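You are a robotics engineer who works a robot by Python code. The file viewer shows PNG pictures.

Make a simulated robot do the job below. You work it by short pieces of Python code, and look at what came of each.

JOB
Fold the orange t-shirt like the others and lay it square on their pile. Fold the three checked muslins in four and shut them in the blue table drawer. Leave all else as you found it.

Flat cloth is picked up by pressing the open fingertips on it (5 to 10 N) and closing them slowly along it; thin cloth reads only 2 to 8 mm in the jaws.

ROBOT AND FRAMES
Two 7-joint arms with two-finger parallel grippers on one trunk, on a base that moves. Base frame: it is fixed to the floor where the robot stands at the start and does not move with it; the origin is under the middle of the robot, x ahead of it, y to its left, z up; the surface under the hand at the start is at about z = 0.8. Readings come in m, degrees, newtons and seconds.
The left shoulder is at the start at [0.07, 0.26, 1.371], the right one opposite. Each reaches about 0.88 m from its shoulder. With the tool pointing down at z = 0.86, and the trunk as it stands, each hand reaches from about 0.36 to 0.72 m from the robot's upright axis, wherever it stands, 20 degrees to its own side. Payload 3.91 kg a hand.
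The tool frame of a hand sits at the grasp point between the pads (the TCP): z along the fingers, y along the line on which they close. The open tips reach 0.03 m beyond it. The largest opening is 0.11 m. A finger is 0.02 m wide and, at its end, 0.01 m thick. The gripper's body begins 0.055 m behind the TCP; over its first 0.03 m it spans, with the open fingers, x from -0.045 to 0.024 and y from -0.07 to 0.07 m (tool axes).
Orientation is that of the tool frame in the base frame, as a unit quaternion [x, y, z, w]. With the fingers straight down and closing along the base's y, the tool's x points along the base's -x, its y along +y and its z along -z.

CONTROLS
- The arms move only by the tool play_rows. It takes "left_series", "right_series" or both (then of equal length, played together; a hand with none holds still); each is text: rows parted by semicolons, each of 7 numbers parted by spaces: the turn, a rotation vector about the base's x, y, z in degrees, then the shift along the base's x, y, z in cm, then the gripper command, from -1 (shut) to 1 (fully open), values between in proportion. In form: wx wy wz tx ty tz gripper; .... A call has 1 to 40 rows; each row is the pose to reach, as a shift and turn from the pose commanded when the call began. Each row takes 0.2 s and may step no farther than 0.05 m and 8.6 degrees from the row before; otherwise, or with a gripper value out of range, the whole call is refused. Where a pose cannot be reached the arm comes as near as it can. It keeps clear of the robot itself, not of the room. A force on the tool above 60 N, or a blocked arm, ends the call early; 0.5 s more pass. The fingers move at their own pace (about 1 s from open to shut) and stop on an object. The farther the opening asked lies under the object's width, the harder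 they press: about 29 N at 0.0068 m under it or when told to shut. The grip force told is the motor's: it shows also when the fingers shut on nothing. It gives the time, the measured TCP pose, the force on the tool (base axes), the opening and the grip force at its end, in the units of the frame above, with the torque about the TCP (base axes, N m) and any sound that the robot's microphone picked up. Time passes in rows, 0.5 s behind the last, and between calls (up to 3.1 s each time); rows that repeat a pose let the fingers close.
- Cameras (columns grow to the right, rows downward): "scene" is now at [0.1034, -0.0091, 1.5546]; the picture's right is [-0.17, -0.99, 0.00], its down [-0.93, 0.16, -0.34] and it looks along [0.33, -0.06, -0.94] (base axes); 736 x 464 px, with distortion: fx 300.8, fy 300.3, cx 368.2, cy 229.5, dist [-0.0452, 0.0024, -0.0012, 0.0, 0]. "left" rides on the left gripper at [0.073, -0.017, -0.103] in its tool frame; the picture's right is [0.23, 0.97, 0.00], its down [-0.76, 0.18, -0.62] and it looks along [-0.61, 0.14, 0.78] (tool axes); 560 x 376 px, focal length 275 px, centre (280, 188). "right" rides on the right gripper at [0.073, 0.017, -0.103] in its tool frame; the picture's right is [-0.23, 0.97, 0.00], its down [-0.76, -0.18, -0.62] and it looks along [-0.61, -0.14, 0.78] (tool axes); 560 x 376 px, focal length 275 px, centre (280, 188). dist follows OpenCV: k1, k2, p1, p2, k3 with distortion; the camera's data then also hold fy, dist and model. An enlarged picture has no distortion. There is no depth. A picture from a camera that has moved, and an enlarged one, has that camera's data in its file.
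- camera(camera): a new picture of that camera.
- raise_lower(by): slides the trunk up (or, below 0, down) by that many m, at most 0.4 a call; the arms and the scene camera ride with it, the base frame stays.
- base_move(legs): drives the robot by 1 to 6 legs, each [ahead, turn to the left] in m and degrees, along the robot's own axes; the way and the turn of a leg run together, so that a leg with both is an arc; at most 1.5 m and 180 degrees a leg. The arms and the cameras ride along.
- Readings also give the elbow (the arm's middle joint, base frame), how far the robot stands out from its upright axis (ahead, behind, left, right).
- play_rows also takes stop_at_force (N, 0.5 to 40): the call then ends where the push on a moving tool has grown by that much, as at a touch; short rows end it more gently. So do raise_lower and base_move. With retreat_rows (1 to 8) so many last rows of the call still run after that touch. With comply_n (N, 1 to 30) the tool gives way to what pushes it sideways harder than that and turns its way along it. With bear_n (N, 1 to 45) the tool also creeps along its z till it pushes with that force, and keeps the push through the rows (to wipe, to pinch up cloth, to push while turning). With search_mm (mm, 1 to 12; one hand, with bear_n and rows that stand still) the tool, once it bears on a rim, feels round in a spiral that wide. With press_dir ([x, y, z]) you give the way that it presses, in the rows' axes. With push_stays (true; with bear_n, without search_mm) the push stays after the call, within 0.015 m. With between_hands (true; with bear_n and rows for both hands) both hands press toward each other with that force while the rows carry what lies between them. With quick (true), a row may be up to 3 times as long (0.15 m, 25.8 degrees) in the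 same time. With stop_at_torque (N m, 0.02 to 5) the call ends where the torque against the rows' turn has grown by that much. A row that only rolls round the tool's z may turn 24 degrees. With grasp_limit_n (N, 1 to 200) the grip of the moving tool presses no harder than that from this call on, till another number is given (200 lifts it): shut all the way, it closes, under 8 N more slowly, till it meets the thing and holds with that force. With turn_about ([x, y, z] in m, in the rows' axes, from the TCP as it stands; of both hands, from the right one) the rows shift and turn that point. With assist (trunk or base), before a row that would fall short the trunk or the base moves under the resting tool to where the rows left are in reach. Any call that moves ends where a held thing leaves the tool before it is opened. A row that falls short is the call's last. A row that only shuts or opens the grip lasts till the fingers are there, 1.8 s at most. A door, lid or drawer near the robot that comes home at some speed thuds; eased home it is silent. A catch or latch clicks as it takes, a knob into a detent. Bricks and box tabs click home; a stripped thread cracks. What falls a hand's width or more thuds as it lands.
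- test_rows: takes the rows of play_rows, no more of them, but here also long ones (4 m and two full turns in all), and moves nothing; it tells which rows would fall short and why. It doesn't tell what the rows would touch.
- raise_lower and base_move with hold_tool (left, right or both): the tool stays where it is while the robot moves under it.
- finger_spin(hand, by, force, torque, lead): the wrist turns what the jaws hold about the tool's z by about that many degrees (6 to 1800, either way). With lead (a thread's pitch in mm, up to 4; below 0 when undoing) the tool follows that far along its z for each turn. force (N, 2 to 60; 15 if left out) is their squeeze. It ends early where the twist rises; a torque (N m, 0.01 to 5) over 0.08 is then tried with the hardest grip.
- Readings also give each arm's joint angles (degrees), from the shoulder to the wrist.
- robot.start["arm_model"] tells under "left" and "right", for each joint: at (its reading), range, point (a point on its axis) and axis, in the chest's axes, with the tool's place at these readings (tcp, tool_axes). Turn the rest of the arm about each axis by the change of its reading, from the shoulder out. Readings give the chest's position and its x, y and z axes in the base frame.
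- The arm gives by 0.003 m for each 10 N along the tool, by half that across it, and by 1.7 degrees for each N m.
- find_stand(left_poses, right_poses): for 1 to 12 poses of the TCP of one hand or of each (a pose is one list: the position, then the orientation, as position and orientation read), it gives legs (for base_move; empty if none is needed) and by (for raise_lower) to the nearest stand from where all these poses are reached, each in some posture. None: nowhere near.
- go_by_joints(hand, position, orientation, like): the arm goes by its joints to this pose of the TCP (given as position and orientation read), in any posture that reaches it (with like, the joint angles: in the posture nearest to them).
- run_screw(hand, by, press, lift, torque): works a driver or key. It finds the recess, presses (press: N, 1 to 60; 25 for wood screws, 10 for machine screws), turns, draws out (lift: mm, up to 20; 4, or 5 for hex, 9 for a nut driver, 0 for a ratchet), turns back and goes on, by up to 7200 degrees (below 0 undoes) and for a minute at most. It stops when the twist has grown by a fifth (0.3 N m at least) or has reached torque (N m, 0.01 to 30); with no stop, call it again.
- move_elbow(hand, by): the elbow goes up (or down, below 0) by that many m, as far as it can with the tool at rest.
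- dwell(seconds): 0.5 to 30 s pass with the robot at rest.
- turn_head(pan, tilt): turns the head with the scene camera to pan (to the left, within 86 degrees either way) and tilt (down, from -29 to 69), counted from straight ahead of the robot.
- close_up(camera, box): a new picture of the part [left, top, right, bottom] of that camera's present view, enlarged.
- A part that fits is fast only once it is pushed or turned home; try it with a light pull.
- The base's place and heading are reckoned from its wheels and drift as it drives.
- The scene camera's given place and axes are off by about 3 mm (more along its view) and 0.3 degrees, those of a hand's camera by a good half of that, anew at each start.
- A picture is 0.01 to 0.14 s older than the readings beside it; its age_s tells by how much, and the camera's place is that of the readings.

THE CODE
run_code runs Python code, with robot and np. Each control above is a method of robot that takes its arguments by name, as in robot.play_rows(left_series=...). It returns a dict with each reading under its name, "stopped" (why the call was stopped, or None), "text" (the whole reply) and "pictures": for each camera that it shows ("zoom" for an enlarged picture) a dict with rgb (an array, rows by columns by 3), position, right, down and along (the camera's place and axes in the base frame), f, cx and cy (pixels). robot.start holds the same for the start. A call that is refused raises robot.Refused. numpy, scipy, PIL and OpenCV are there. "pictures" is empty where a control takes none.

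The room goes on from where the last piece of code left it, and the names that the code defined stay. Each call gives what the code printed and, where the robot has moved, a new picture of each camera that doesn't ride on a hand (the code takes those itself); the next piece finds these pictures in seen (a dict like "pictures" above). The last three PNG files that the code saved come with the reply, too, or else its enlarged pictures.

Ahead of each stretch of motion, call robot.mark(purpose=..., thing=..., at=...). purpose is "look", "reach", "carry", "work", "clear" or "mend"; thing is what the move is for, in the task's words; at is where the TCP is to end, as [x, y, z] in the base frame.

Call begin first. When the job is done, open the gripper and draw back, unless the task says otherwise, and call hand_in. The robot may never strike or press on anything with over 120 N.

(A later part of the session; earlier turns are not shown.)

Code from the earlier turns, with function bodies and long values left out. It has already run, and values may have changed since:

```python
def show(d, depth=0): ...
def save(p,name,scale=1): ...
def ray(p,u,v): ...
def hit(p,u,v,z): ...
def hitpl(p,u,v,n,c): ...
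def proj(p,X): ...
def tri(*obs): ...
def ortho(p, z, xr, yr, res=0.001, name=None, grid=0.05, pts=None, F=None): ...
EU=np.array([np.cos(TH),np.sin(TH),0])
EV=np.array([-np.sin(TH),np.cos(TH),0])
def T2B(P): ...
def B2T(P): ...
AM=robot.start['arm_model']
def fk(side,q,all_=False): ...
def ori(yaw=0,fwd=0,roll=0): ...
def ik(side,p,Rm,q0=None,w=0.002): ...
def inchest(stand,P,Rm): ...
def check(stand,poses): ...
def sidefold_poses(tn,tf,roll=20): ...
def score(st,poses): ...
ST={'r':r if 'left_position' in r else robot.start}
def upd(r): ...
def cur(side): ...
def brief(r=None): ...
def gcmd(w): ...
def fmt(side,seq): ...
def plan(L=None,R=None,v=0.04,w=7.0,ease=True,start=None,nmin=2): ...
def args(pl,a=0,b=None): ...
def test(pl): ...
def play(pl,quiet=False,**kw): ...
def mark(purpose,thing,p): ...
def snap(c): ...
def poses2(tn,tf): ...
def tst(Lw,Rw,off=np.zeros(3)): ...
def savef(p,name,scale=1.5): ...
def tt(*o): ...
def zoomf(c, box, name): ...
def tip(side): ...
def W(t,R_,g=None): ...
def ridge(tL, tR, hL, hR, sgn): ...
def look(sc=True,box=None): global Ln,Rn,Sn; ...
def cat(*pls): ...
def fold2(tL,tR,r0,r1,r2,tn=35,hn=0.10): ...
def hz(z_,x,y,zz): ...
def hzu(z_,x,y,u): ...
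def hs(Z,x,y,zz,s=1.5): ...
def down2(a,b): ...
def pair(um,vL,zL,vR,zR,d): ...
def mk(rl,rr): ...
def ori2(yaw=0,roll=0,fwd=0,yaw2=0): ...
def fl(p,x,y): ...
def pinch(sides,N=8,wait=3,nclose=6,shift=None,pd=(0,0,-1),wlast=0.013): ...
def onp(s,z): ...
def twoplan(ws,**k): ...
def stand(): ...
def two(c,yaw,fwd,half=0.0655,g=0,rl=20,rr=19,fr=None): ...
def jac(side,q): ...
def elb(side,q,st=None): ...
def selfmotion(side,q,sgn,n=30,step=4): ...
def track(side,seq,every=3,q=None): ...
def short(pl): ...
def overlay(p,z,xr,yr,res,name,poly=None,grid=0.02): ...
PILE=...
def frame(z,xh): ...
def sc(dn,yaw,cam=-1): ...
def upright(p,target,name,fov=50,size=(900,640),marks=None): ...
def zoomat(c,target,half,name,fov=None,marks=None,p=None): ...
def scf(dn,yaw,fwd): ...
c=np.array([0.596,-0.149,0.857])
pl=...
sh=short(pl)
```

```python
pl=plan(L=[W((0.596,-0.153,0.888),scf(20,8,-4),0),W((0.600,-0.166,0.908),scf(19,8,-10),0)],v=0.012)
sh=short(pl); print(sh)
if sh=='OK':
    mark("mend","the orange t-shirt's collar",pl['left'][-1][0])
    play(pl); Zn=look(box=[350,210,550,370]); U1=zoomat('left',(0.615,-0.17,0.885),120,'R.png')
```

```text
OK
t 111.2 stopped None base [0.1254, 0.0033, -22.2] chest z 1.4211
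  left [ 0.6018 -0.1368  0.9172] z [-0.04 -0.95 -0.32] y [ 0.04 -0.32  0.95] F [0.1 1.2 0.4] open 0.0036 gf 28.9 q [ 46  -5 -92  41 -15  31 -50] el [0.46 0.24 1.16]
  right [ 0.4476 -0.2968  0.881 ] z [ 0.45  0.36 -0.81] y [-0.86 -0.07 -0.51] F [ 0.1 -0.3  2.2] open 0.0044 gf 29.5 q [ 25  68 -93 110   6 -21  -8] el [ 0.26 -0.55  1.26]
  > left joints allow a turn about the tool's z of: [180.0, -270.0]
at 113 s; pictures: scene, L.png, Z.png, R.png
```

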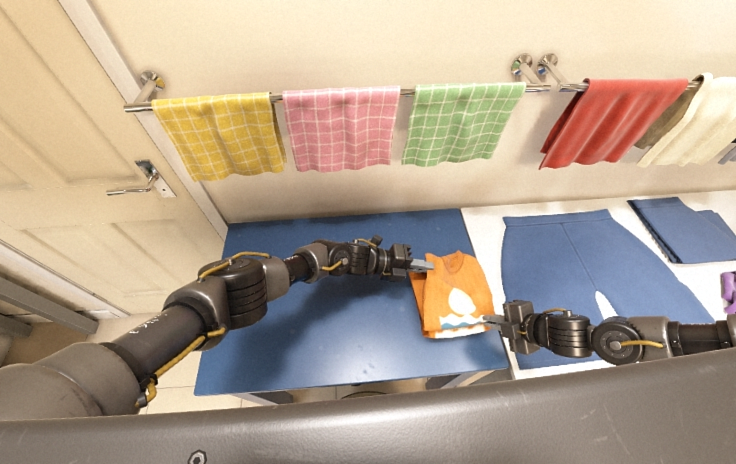

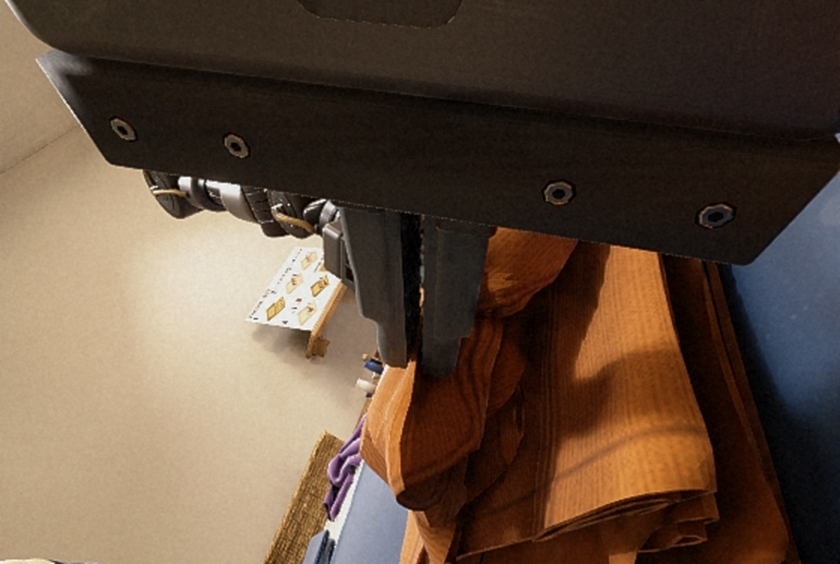

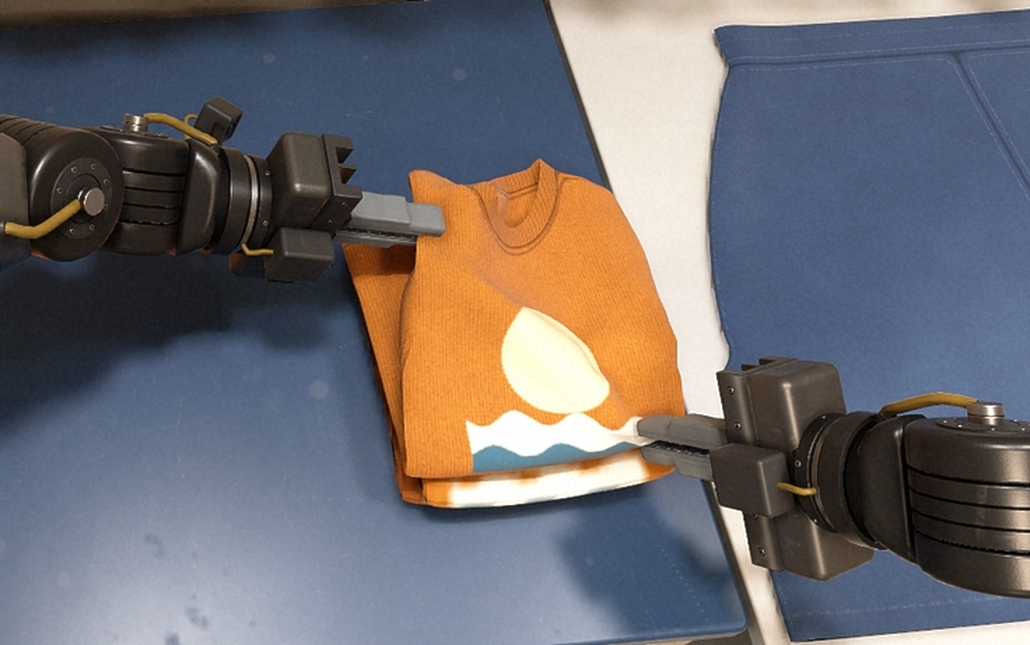

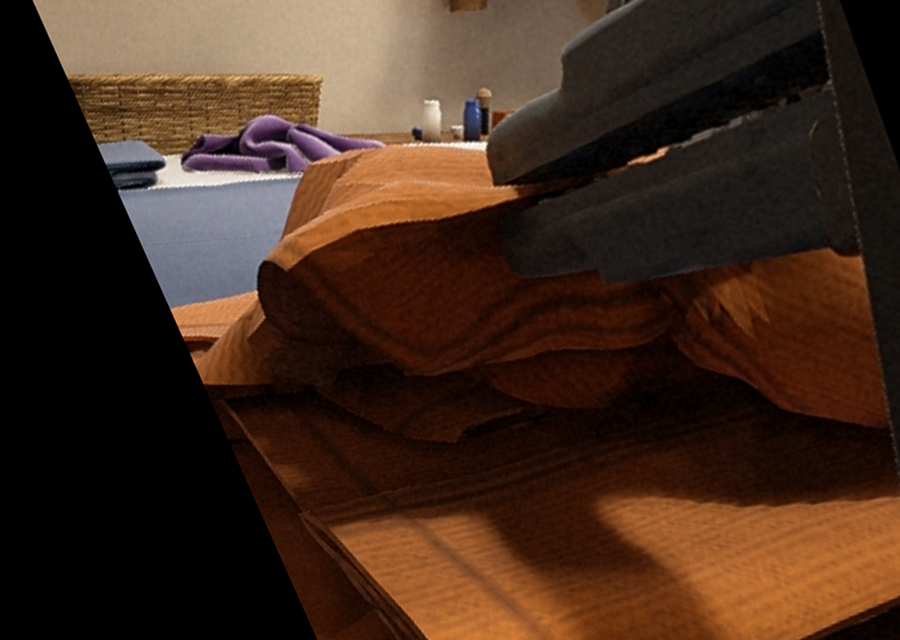

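```python
pl=plan(L=[W((0.603,-0.150,0.901),scf(19,8,0),0),W((0.599,-0.141,0.888),scf(20,8,8),0),W((0.590,-0.136,0.871),scf(21,8,8),0)],v=0.01)
sh=short(pl); print(sh)
if sh=='OK':
    mark("mend","the orange t-shirt's collar",pl['left'][-1][0])
    play(pl); Zn=look(box=[350,210,550,370]); U1=zoomat('left',(0.61,-0.15,0.862),120,'R.png')
```

```text
OK
t 115.2 stopped None base [0.1254, 0.0033, -22.2] chest z 1.4211
  left [ 0.5811 -0.1091  0.8813] z [ 0.27 -0.9  -0.35] y [ 0.05 -0.35  0.94] F [0.4 1.  0.6] open 0.0036 gf 28.5 q [ 34   3 -87  58  -1   9 -56] el [0.41 0.3  1.11]
  right [ 0.4476 -0.2969  0.8809] z [ 0.45  0.36 -0.81] y [-0.86 -0.07 -0.51] F [-0.  -0.2  2.3] open 0.0044 gf 28.8 q [ 25  68 -93 110   6 -21  -8] el [ 0.26 -0.55  1.26]
  > left joints allow a turn about the tool's z of: [160.0, -160.0]
at 115 s; pictures: scene, L.png, Z.png, R.png
```

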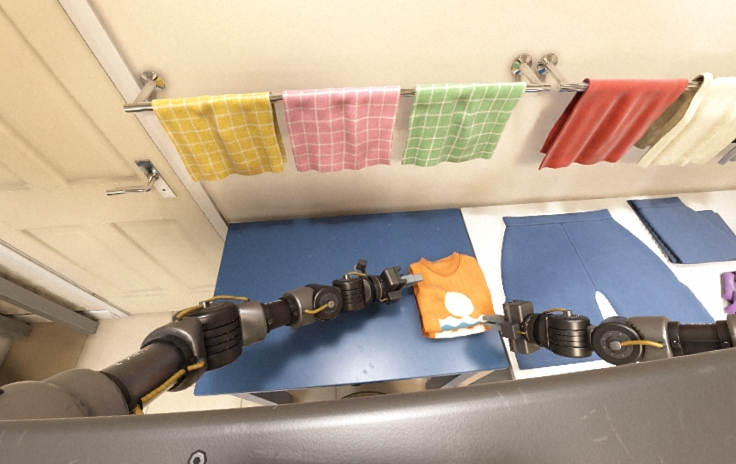

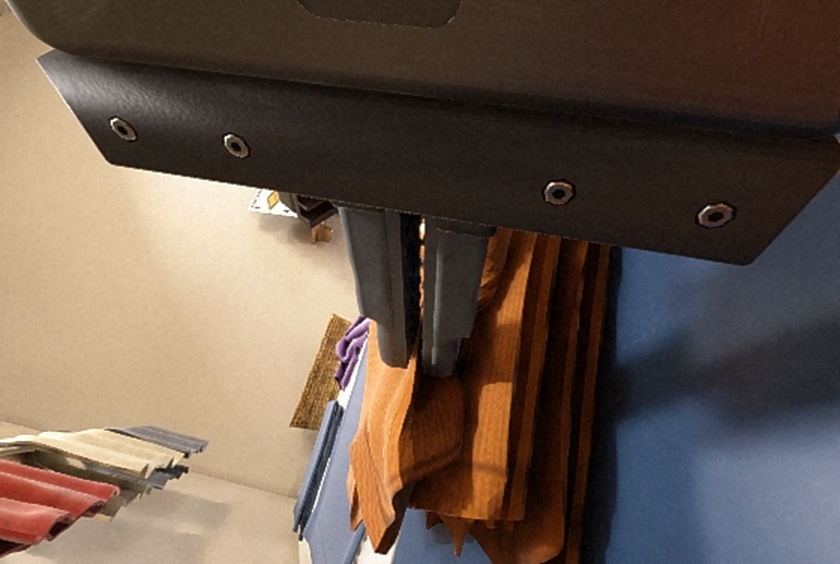

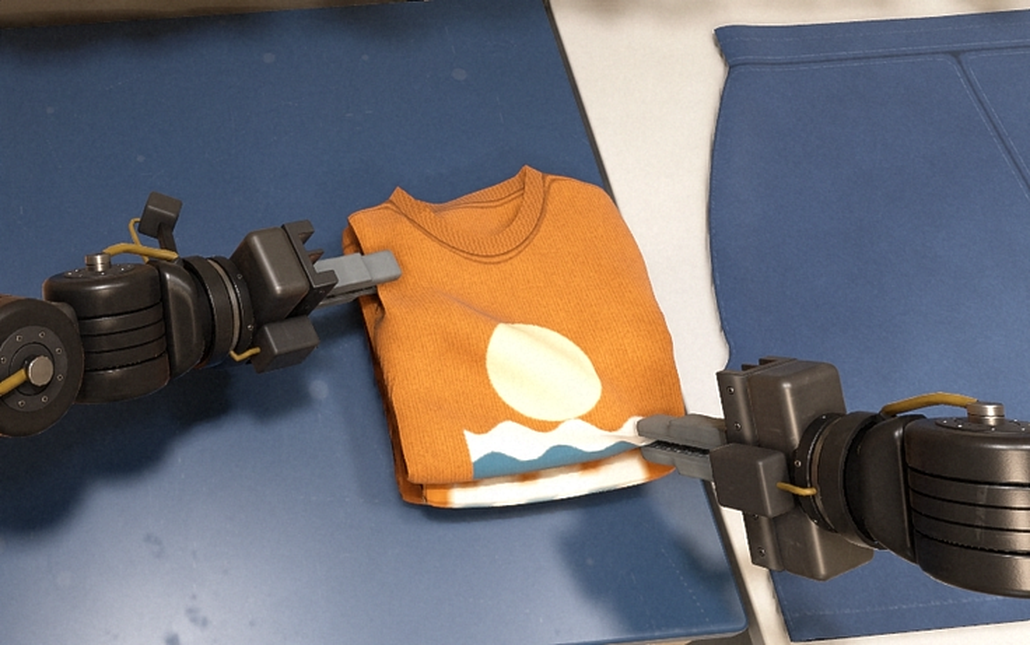

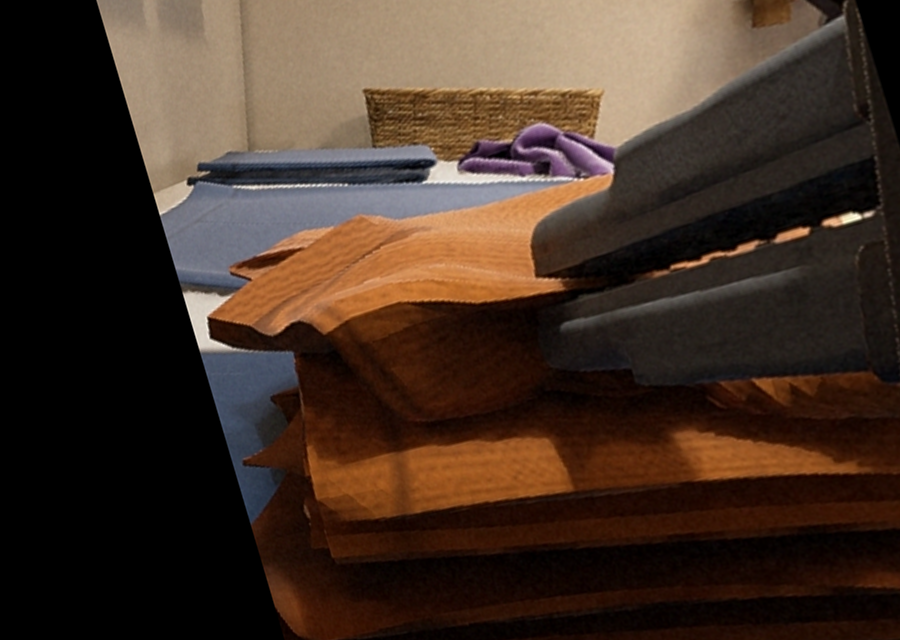

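```python
pL,RL=cur('left'); pR,RR=cur('right')
p1=plan(L=[(pL+[0,0,0.002],RL,0.014)],R=[(pR+[0,0,0.003],RR,0.018)],ease=False)
p2=plan(L=[(pL-0.035*RL[:,2],RL,0.018),(pL-0.07*RL[:,2]+[0,0.01,0.02],RL,0.03)],R=[(pR-0.028*RR[:,2]+[0,0,0.003],RR,0.022),(pR-0.055*RR[:,2]+[0,-0.01,0.02],RR,0.03)],v=0.018,start={s:p1[s][-1] for s in p1})
pl=cat(p1,p2); sh=short(pl); print(sh)
if sh=='OK':
    mark("clear","the orange t-shirt",pl['left'][-1][0])
    play(pl); Zn=look(box=[370,220,550,360]); U1=zoomat('left',(0.58,-0.17,0.85),110,'L.png')
    overlay(Zn,0.858,(0.40,0.72),(-0.38,-0.02),0.0004,'o0.png',[(a-0.011,b) for a,b in PILE])
```

```text
OK
t 117.5 stopped None base [0.1254, 0.0033, -22.2] chest z 1.4211
  left [ 0.5623 -0.0365  0.9262] z [ 0.27 -0.9  -0.35] y [ 0.05 -0.35  0.93] F [0.4 1.  0.6] open 0.0286 gf 0.0 q [ 35  19 -86  82  -2   0 -55] el [0.4  0.4  1.12]
  right [ 0.4222 -0.3271  0.9451] z [ 0.45  0.36 -0.82] y [-0.86 -0.08 -0.51] F [-0.5 -0.2  0.2] open 0.0289 gf 0.0 q [ 25  79 -92 121   5 -20  -8] el [ 0.23 -0.58  1.33]
  > left joints allow a turn about the tool's z of: [150.0, -270.0]
  > right joints allow a turn about the tool's z of: [180.0, -160.0]
at 118 s; pictures: scene, Z.png, L.png, o0.png
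```

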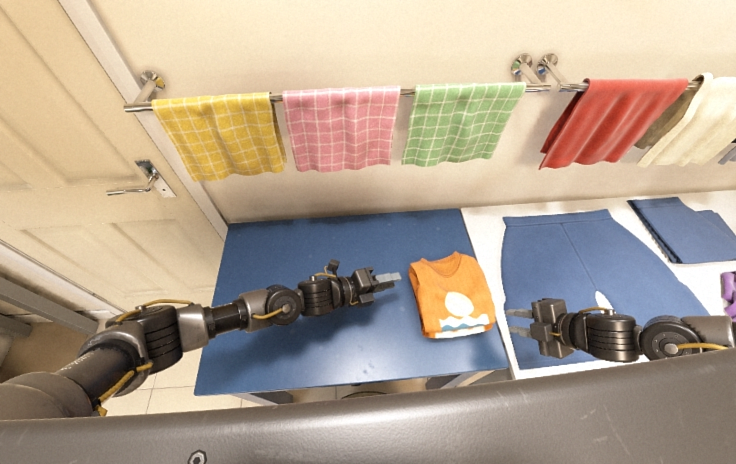

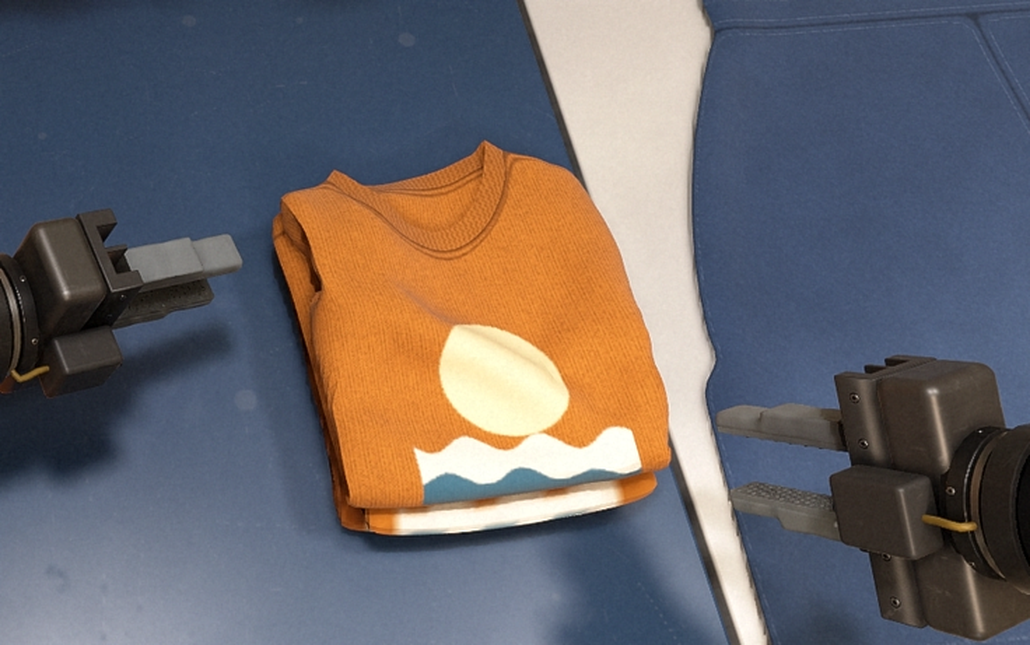

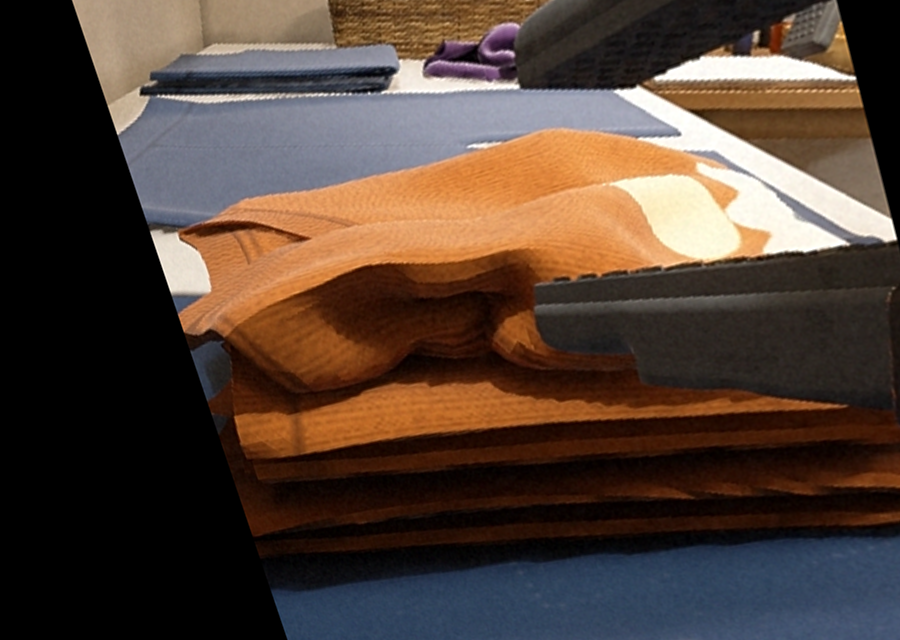

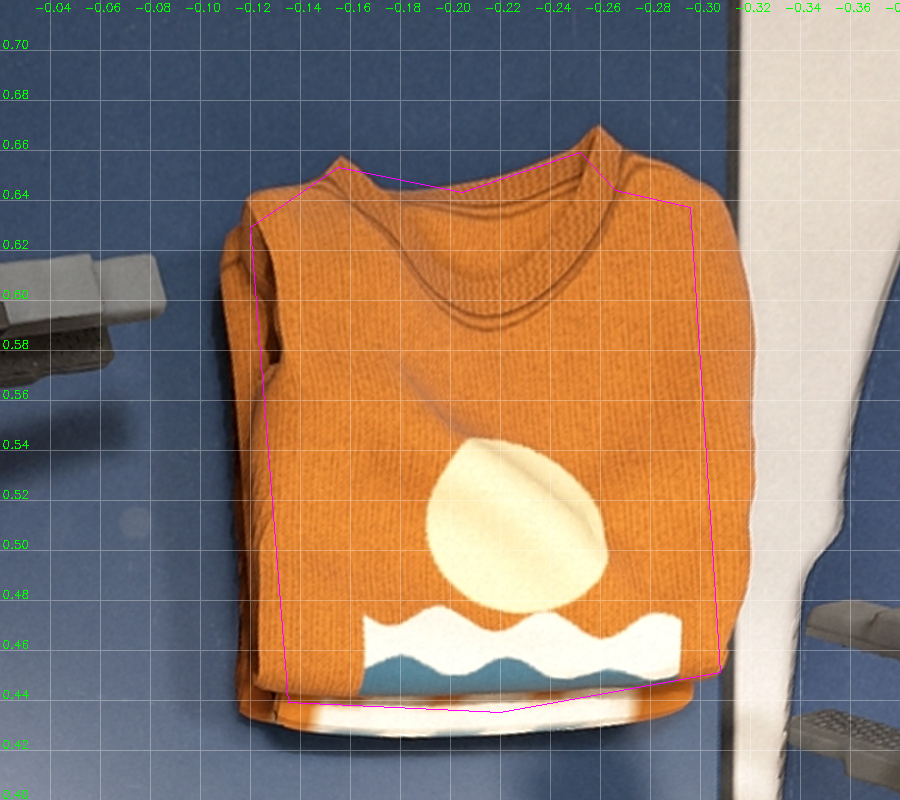

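```python
print('sun top',tt((U1,612,183),(Zn,460/1.4,325/1.4)))
print('collar R',tt((U1,178,233),(Zn,485/1.4,141/1.4)))
for v_ in (-0.27,-0.29,-0.31): print('right hump',B2T(hitpl(U1,560,129,EV,v_)))
for v_ in (-0.13,): print('left fold',B2T(hitpl(U1,420,264,EV,v_)),B2T(hitpl(U1,520,250,EV,v_)))
print('hem half',B2T(hitpl(U1,300,456,EV,-0.115)),'pile top',B2T(hitpl(U1,300,460,EV,-0.118)))
U2=zoomat('right',(0.52,-0.26,0.85),130,'R.png')
Zs2=robot.close_up(camera='scene',box=[140,60,540,220])['pictures']['zoom']; save(Zs2,'Z.png',1.5)
```

```text
sun top (array([ 0.5304, -0.2002,  0.884 ]), array([0.0038, 0.0038]))
collar R (array([ 0.6731, -0.262 ,  0.8515]), array([0.0003, 0.0003]))
right hump [ 0.5296 -0.27    0.8864]
right hump [ 0.5255 -0.29    0.8828]
right hump [ 0.5214 -0.31    0.8791]
left fold [ 0.5906 -0.13    0.8804] [ 0.5668 -0.13    0.8832]
hem half [ 0.6203 -0.115   0.8386] pile top [ 0.6206 -0.118   0.8358]
at 118 s; pictures: R.png, Z.png
```

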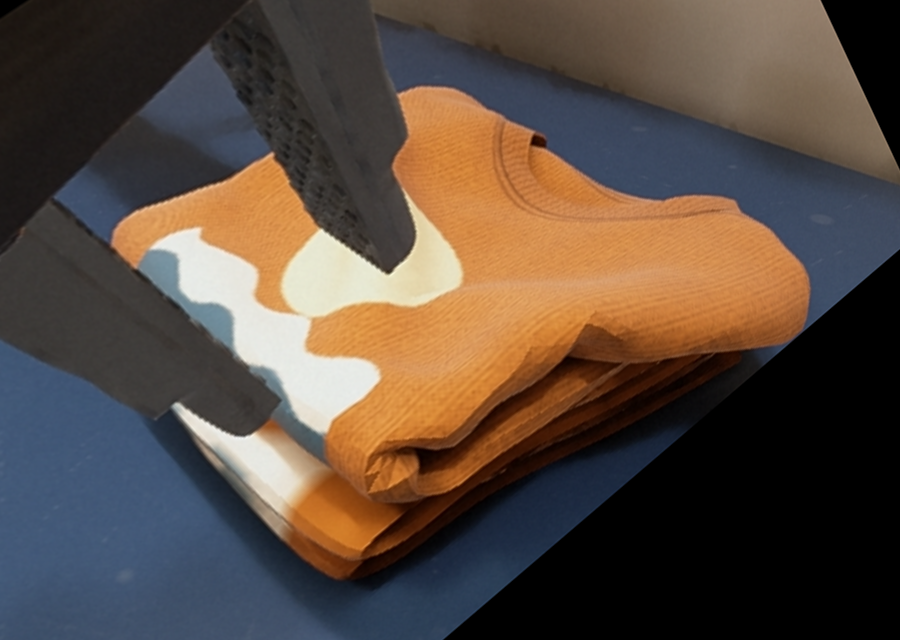

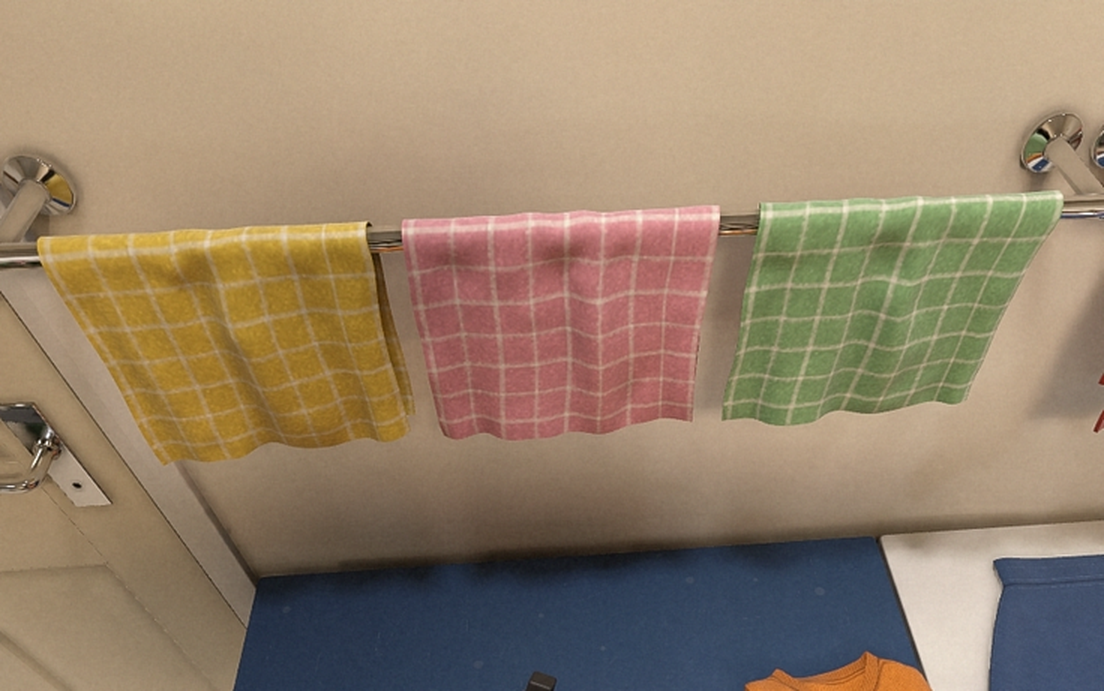

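```python
Ln=snap('left'); savef(Ln,'L.png')
o,d=ray(Ln,560-270/1.5,376-200/1.5); print(B2T(o),B2T(d))
for ur in (0.79,0.80,0.81):
    print('ur',ur)
    for nm,x,y in [('Ytl',38,240),('Ytr',366,222),('Ybl',164,464),('Ybr',410,440),('Ybr back',415,415),('Ptl',402,221),('Ptr',719,206),('Pbl',447,437),('Pbr',693,421),('Gtl',760,203),('Gtr',1061,192),('Gbl',723,420),('Gbr',966,403),('rail',385,241),('rail',738,223)]:
        print('  ',nm,np.round(B2T(hitpl(Zs2,x/1.5,y/1.5,EU,ur)),3))
```

```text
[0.6018 0.081  0.9499] [-0.41   -0.8868  0.2132]
ur 0.79
   Ytl [0.79  0.396 1.311]
   Ytr [0.79  0.175 1.311]
   Ybl [0.79  0.413 1.095]
   Ybr [0.79  0.191 1.104]
   Ybr back [0.79  0.181 1.133]
   Ptl [0.79 0.15 1.31]
   Ptr [ 0.79  -0.074  1.309]
   Pbl [0.79  0.158 1.105]
   Pbr [ 0.79  -0.068  1.104]
   Gtl [ 0.79  -0.104  1.31 ]
   Gtr [ 0.79  -0.329  1.306]
   Gbl [ 0.79  -0.096  1.102]
   Gbr [ 0.79  -0.328  1.103]
   rail [0.79  0.166 1.296]
   rail [ 0.79  -0.089  1.295]
ur 0.8
   Ytl [0.8   0.403 1.305]
   Ytr [0.8   0.178 1.305]
   Ybl [0.8   0.42  1.086]
   Ybr [0.8   0.194 1.095]
   Ybr back [0.8   0.183 1.124]
   Ptl [0.8   0.152 1.305]
   Ptr [ 0.8   -0.076  1.303]
   Pbl [0.8   0.16  1.095]
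   Pbr [ 0.8   -0.07   1.094]
   Gtl [ 0.8   -0.106  1.304]
   Gtr [ 0.8   -0.336  1.3  ]
   Gbl [ 0.8   -0.099  1.093]
   Gbr [ 0.8   -0.335  1.094]
   rail [0.8   0.168 1.29 ]
   rail [ 0.8   -0.092  1.289]
ur 0.81
   Ytl [0.81  0.409 1.299]
   Ytr [0.81 0.18 1.3 ]
   Ybl [0.81  0.427 1.076]
   Ybr [0.81  0.197 1.085]
   Ybr back [0.81  0.186 1.115]
   Ptl [0.81  0.154 1.299]
   Ptr [ 0.81  -0.078  1.298]
   Pbl [0.81  0.162 1.086]
   Pbr [ 0.81  -0.072  1.085]
   Gtl [ 0.81  -0.109  1.298]
   Gtr [ 0.81  -0.343  1.294]
   Gbl [ 0.81  -0.101  1.083]
   Gbr [ 0.81  -0.342  1.084]
   rail [0.81  0.17  1.284]
   rail [ 0.81  -0.094  1.284]
at 118 s; pictures: L.png
```

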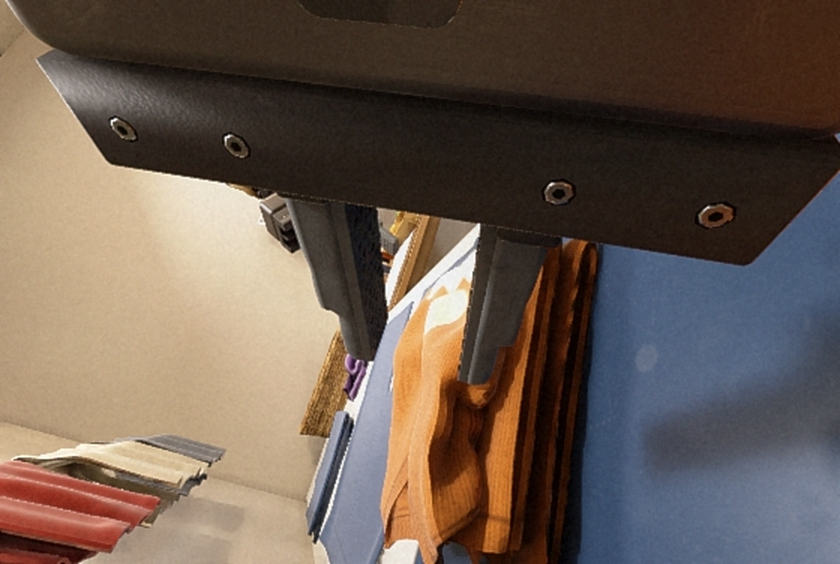

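```python
print('flange',B2T(hitpl(Zs2,38/1.5,186/1.5,EU,0.885)),B2T(hitpl(Zs2,1051/1.5,146/1.5,EU,0.885)))
def two(c,yaw,fwd,half=0.09,g=0,rl=12,rr=12,fr=None):
    n=np.array([-np.sin(np.radians(yaw)),np.cos(np.radians(yaw)),0]); c=np.array(c,float)
    return W(c+half*n,ori2(-90,-rl,fwd,yaw),g),W(c-half*n,ori2(90,rr,fwd if fr is None else fr,yaw),g)
RAIL=np.array([0.792,0,1.296])
def railpt(v,d,fwd):  # d: tips' depth past the rail's axis along the approach
    a=np.radians(fwd); return RAIL+[0,v,0]+d*np.array([np.sin(a),0,-np.cos(a)])
def op1(v,fwd=62,lean=12):
    return [two(railpt(v,-0.06,fwd),0,fwd,g=0.035,rl=lean,rr=lean),two(railpt(v,0.015,fwd),0,fwd,g=0.035,rl=lean,rr=lean),two(railpt(v,-0.04,fwd),0,fwd,rl=lean,rr=lean),
            two((0.63,v*0.7+0.02,1.33),0,fwd,rl=lean,rr=lean),two((0.66,0.06,1.15),0,52,rl=lean,rr=lean),two((0.735,0.06,1.0),0,42,rl=lean,rr=lean),two((0.63,0.06,0.915),0,32,rl=lean,rr=lean),two((0.515,0.06,0.815),0,22,rl=lean,rr=lean)]
for lean in (12,20):
    pl=twoplan(op1(0.038,lean=lean),v=0.045); print(lean,len(pl['left']),short(pl))
track('left',pl['left'],every=5); track('right',pl['right'],every=5)
```

```text
flange [0.885  0.4329 1.2992] [ 0.885  -0.3669  1.2912]
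12 55 left 16.. 17 joint 4 at its end (1 is at the shoulder); short by 0.007 m and 0.0 degrees | right 3.. 18 joint 4 at its end (1 is at the shoulder); short by 0.049 m and 3.0 degrees
20 55 left 16.. 17 joint 4 at its end (1 is at the shoulder); short by 0.014 m and 0.0 degrees | right 3.. 16 joint 4 at its end (1 is at the shoulder); short by 0.042 m and 2.0 degrees
left 1 [ 0.562 -0.031  0.943] [ 35  20 -85  87  -2  -4 -54] 0.0 [0.4  0.41 1.12]
left 6 [0.573 0.036 1.13 ] [ 40  32 -76 126  -2 -45 -36] 0.0 [0.41 0.48 1.17]
left 11 [0.603 0.09  1.254] [  92   30 -103  139  -33  -67   45] 0.0 [0.54 0.47 1.42]
left 16 [0.649 0.125 1.318] [ 122   21 -121  136  -46  -56   88] 0.0 [0.51 0.42 1.6 ]
left 21 [0.708 0.138 1.337] [ 121   25 -120  126  -41  -47   78] 0.0 [0.5  0.44 1.59]
left 26 [0.74  0.138 1.325] [ 118   26 -121  119  -34  -45   69] 0.0 [0.51 0.45 1.57]
left 31 [0.605 0.147 1.343] [ 146    2 -147  144  -24  -56  106] 0.0077 [0.43 0.3  1.72]
left 36 [0.626 0.159 1.219] [ 118   16 -143  137  -22  -65   82] 0.0 [0.53 0.39 1.57]
left 41 [0.687 0.16  1.084] [  97   22 -142  114   -2  -50   53] 0.0 [0.55 0.43 1.44]
left 46 [0.684 0.16  0.982] [  87   19 -143  100   -1  -39   55] 0.0 [0.56 0.41 1.37]
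left 51 [0.567 0.16  0.897] [  75   18 -146  104    4  -44   54] 0.0 [0.54 0.41 1.3 ]
left 55 [0.504 0.16  0.841] [  66   17 -147  101    7  -44   51] 0.0 [0.52 0.4  1.25]
right 1 [ 0.424 -0.319  0.961] [ 26  80 -91 124   5 -22  -9] 0.0 [ 0.23 -0.58  1.33]
right 6 [ 0.465 -0.217  1.141] [  74   79 -120  144    0  -35    3] 0.0421 [ 0.27 -0.58  1.38]
right 11 [ 0.531 -0.135  1.259] [ 127   41 -147  144  -10  -41   53] 0.0622 [ 0.44 -0.45  1.58]
right 16 [ 0.613 -0.083  1.319] [ 139   14 -147  144  -19  -57   88] 0.0011 [ 0.45 -0.29  1.68]
right 21 [ 0.705 -0.062  1.337] [ 135   16 -145  127  -15  -45   78] 0.0 [ 0.47 -0.3   1.66]
right 26 [ 0.74  -0.062  1.325] [ 131   16 -146  120  -11  -42   72] 0.0 [ 0.48 -0.3   1.64]
right 31 [ 0.605 -0.054  1.343] [ 146    2 -147  144  -23  -57  104] 0.0043 [ 0.42 -0.21  1.72]
right 36 [ 0.626 -0.042  1.219] [ 122    5 -146  135  -22  -64   92] 0.0 [ 0.52 -0.23  1.6 ]
right 41 [ 0.687 -0.04   1.084] [ 100   12 -147  112   -2  -50   64] 0.0 [ 0.56 -0.28  1.46]
right 46 [ 0.684 -0.04   0.982] [  89   11 -147   98   -1  -39   62] 0.0 [ 0.56 -0.27  1.39]
right 51 [ 0.567 -0.04   0.897] [  76   12 -147  102    1  -44   60] 0.0 [ 0.54 -0.28  1.31]
right 55 [ 0.504 -0.04   0.841] [  67   12 -147   99    3  -44   57] 0.0 [ 0.52 -0.28  1.25]
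at 118 s; pictures: scene
```

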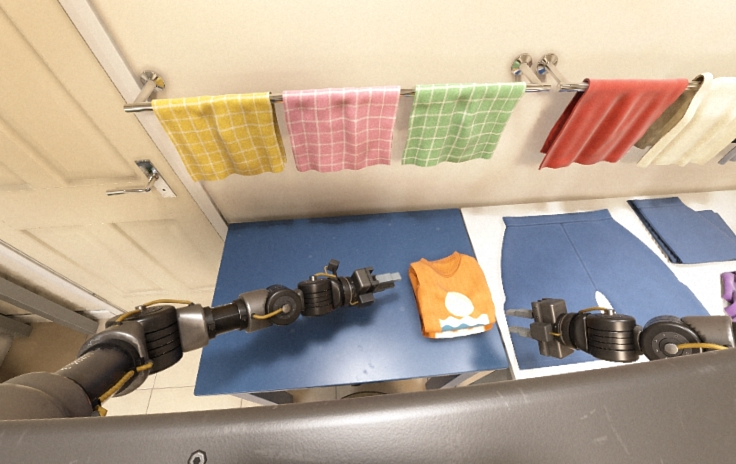

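```python
p=snap('scene')
from PIL import Image
Image.fromarray(p['rgb']).resize((1472,928),Image.LANCZOS).save('S.png')
```

```text
at 118 s; pictures: S.png
```

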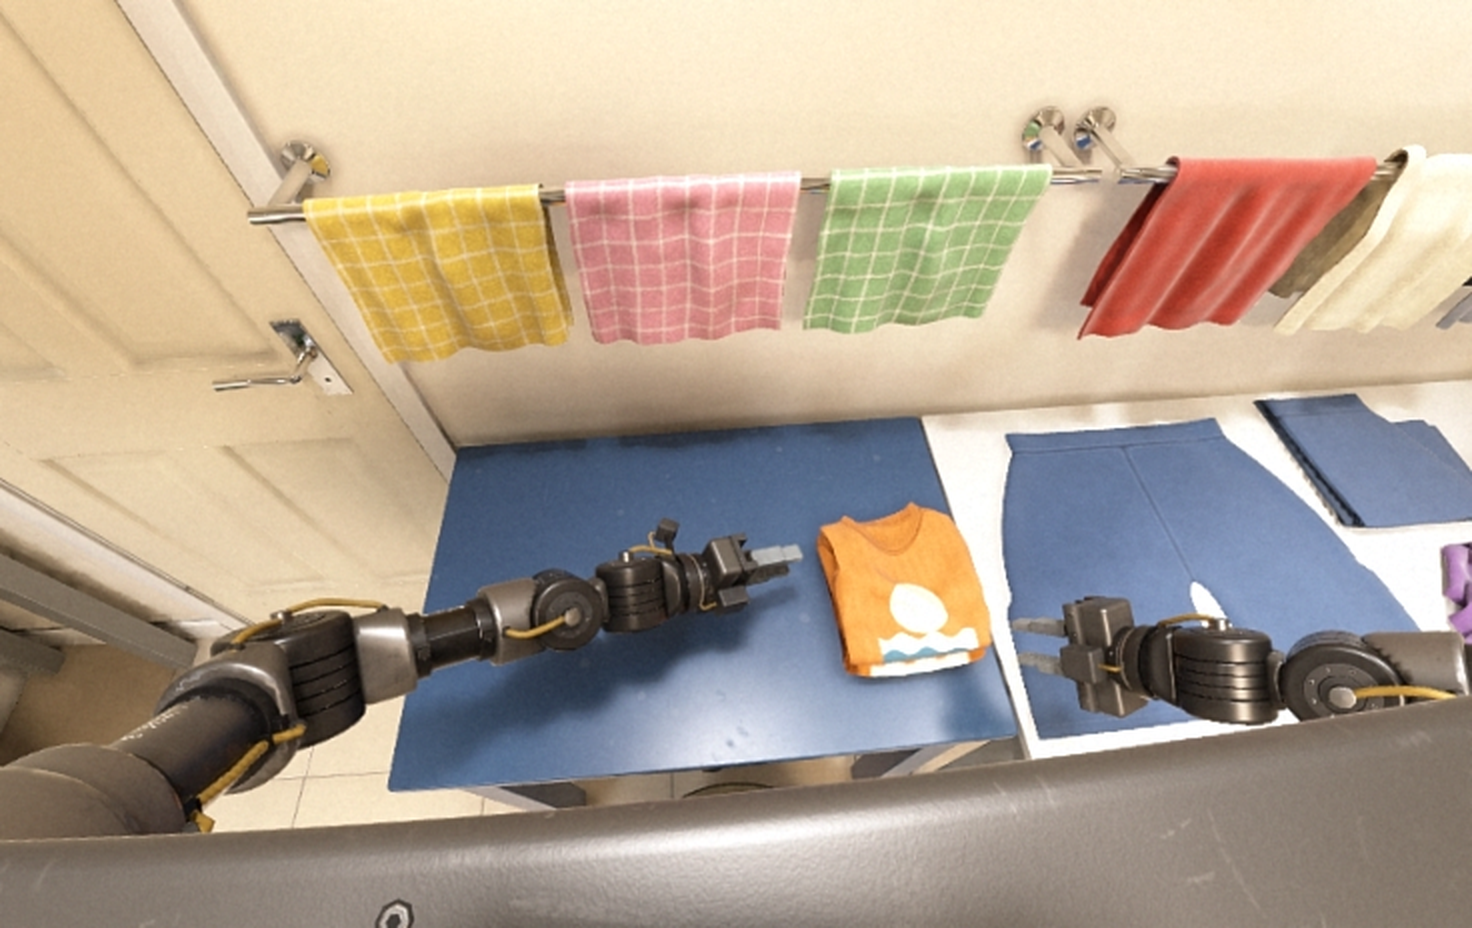

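```python
look()
r=ST['r']
for k,v in r.items():
    if k not in ('pictures','text'): print(k,v)
print(np.array(AM['left']['range']))
for s in ('left','right'):
    print(s,np.round(fk(s,r[s+'_joint angles'],True)[2],3))
```

```text
stopped None
time_s 117.5
left_position [0.509, -0.2418, 0.9262]
left_orientation [0.82, -0.057, -0.008, 0.569]
left_ft_force [0.8, 0.8, 0.6]
left_wrist_torque [0.04, 0.05, -0.09]
left_opening 0.0286
left_finger_force 0.0
left_joint angles [34.8, 18.6, -86.3, 82.2, -2.1, -0.2, -55.3]
left_elbow [0.523, 0.22, 1.12]
right_position [0.2713, -0.46, 0.9451]
right_orientation [-0.603, 0.738, -0.114, 0.281]
right_ft_force [-0.5, 0.0, 0.2]
right_wrist_torque [0.0, -0.04, 0.0]
right_opening 0.0289
right_finger_force 0.0
right_joint angles [25.4, 79.0, -91.7, 120.8, 5.3, -20.2, -8.4]
right_elbow [-0.001, -0.622, 1.328]
left joints allow a turn about the tool's z of [150.0, -270.0]
right joints allow a turn about the tool's z of [180.0, -160.0]
trunk travel left (down, up) [-0.931, 0.009]
robot x, y, heading [0.1254, 0.0033, -22.2]
stands out [0.51, 0.28, 0.42, 0.7]
chest position [0.1298, 0.0003, 1.4211]
chest axes [[0.9262, -0.3769, -0.0001], [0.3769, 0.9262, 0.0001], [0.0, -0.0001, 1.0]]
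head pan, tilt [-5.1, 55.1]
[[ -66.  170.]
 [ -23.  147.]
 [-147.  147.]
 [   2.  144.]
 [ -84.   84.]
 [-115.  115.]
 [-172.  172.]]
left [[ 0.07   0.188  0.   ]
 [ 0.07   0.26   0.   ]
 [ 0.131  0.296 -0.088]
 [ 0.282  0.352 -0.301]
 [ 0.368  0.158 -0.4  ]
 [ 0.39   0.089 -0.427]
 [ 0.405  0.039 -0.447]]
right [[ 0.07  -0.188  0.   ]
 [ 0.07  -0.26   0.   ]
 [ 0.079 -0.372 -0.02 ]
 [ 0.113 -0.626 -0.093]
 [ 0.19  -0.494 -0.271]
 [ 0.22  -0.443 -0.321]
 [ 0.245 -0.422 -0.365]]
at 118 s; pictures: L.png, R.png
```

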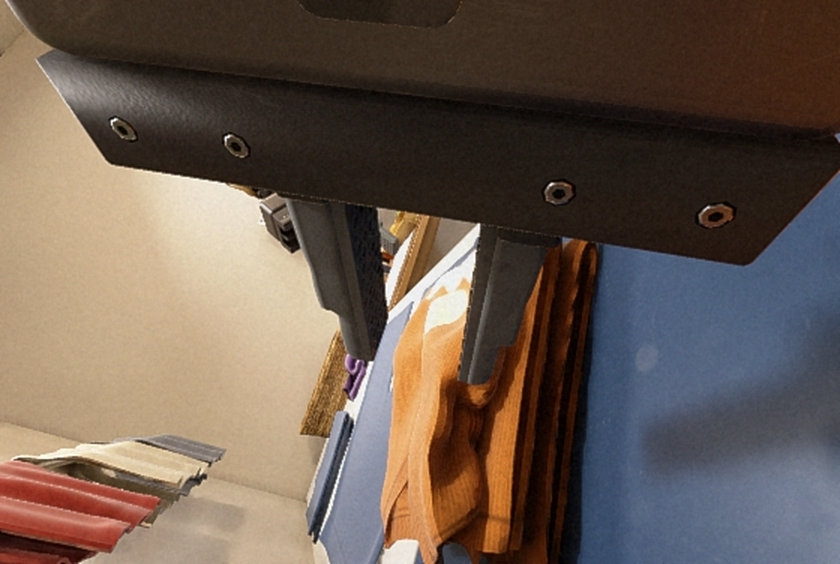

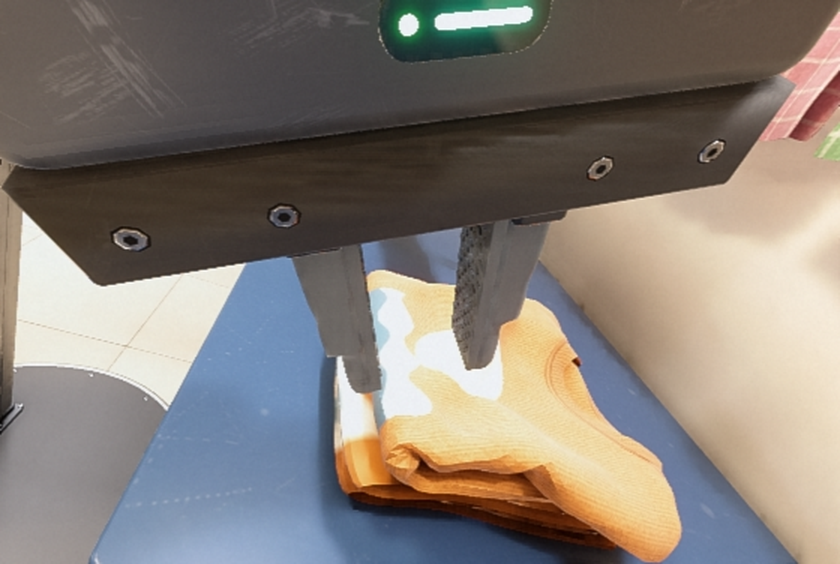

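```python
mark('reach','blue table drawer knob',(0.36,0.07,0.70))
r=upd(robot.base_move(legs=[[-0.19,0.5]])); brief(r)
print(stand())
z=look(box=[200,250,560,464])
Image.fromarray(Sn['rgb']).resize((1472,928),Image.LANCZOS).save('S.png')
```

```text
t 119.7 stopped None base [-0.0419, 0.069, -21.7] chest z 1.4211
  left [ 0.3802 -0.0323  0.9253] z [ 0.28 -0.89 -0.35] y [ 0.05 -0.35  0.93] F [0.4 1.4 0.2] open 0.0286 gf 0.1 q [ 35  18 -86  82  -2   0 -55] el [0.22 0.4  1.12]
  right [ 0.2428 -0.3235  0.9443] z [ 0.45  0.37 -0.82] y [-0.86 -0.08 -0.51] F [-0.2 -0.2  0.1] open 0.0289 gf 0.0 q [ 25  79 -92 121   5 -20  -8] el [ 0.05 -0.58  1.33]
(np.float64(-0.06182455216451697), np.float64(0.04879881914203375), np.float64(0.0), np.float64(1.4211))
at 120 s; pictures: scene, R.png, Z.png, S.png
```

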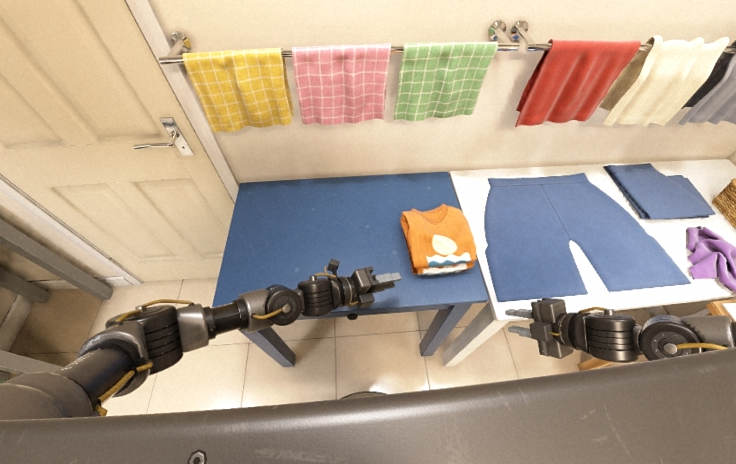

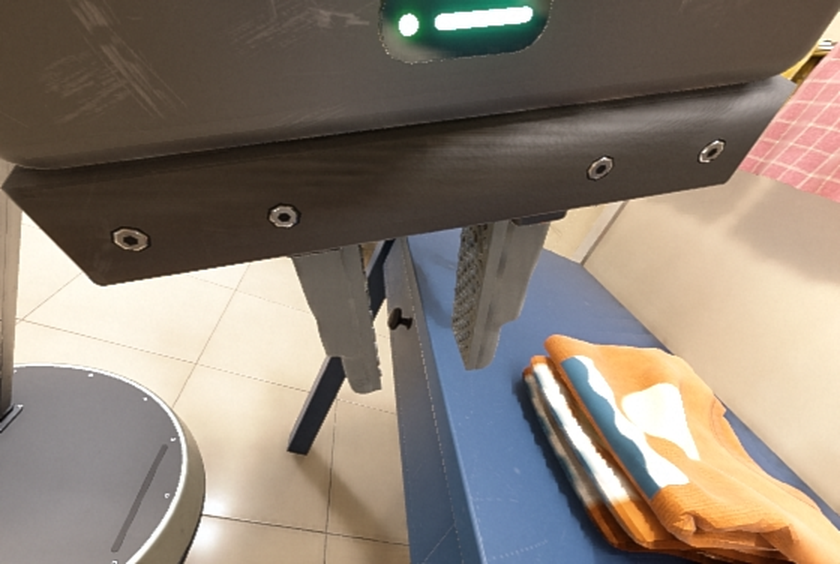

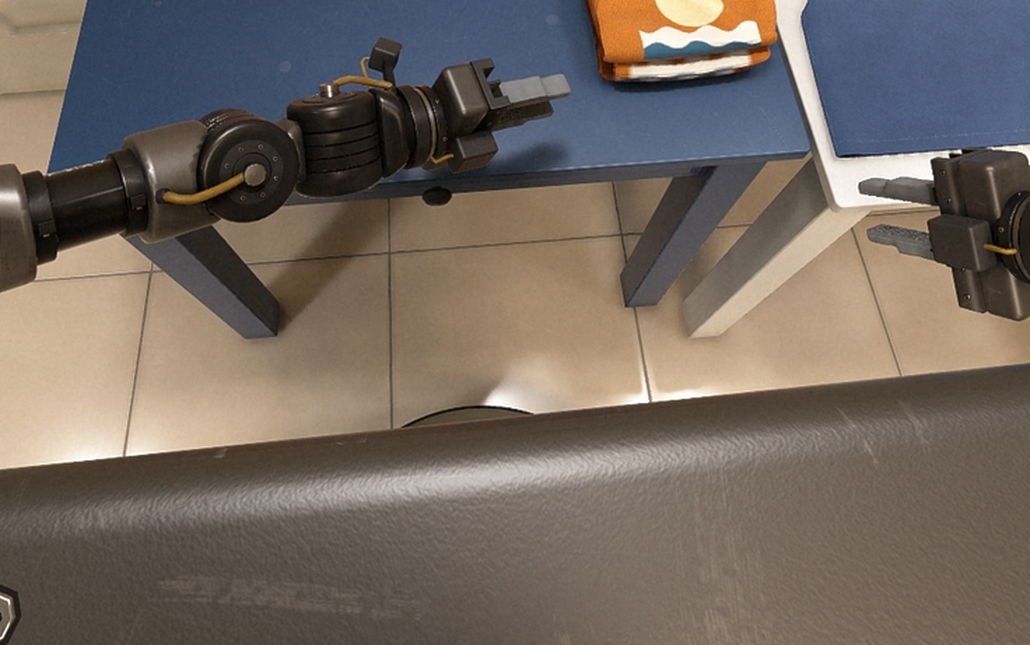

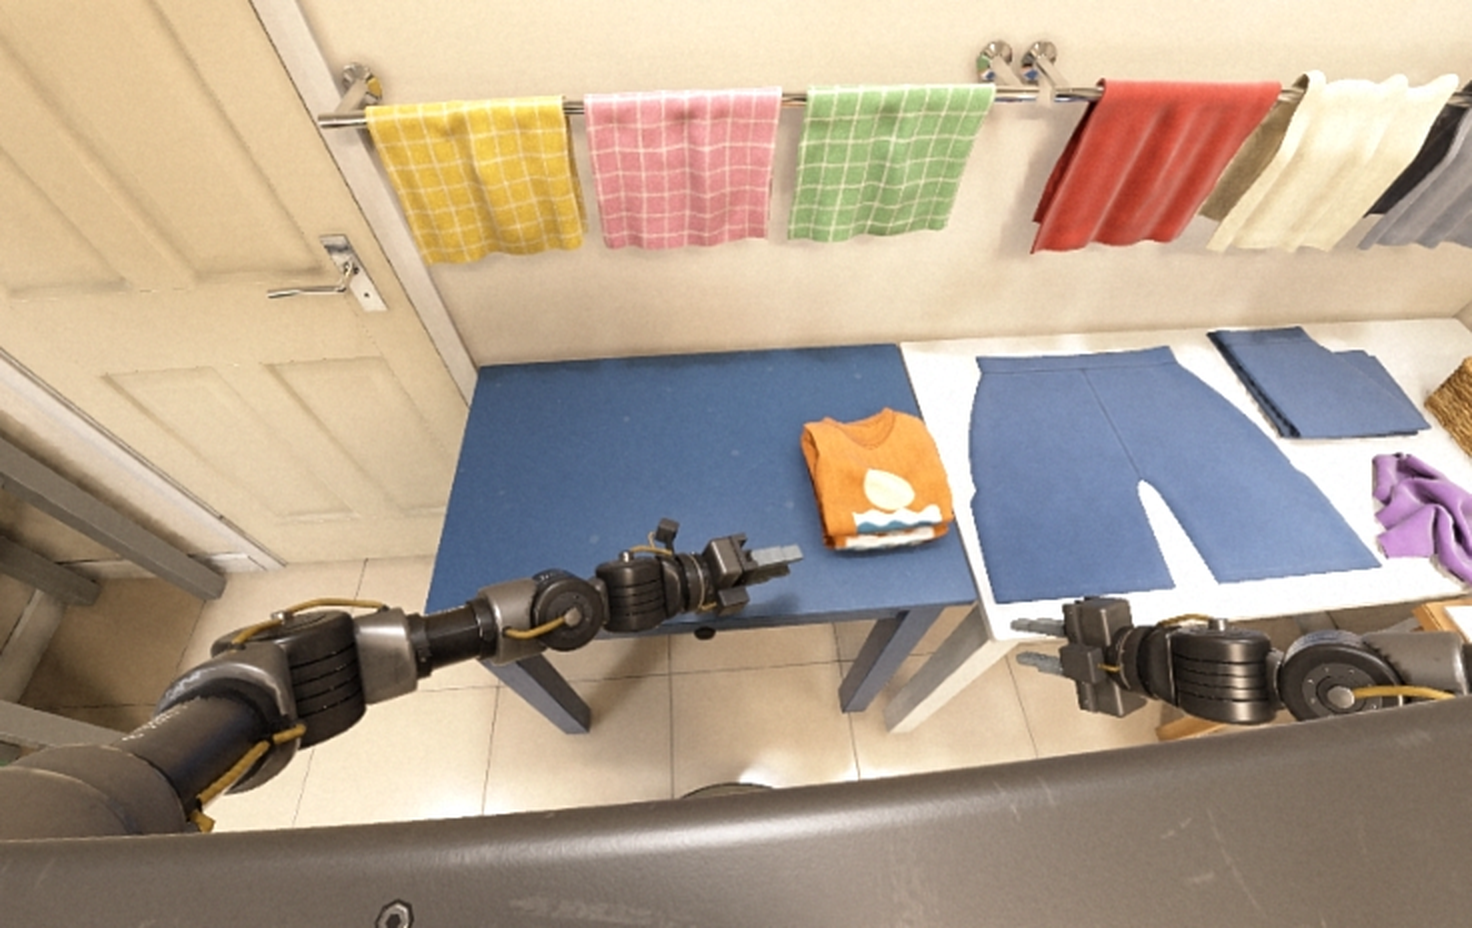

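```python
zs=robot.close_up(camera='scene',box=[300,285,420,345])['pictures']['zoom']; save(zs,'Z.png',1.4)
zr=zoomf('right',[340,270,490,370],'ZR.png')
print(zs['rgb'].shape, zr['rgb'].shape)
```

```text
(461, 736, 3) (376, 560, 3)
at 120 s; pictures: Z.png, ZR.png
```

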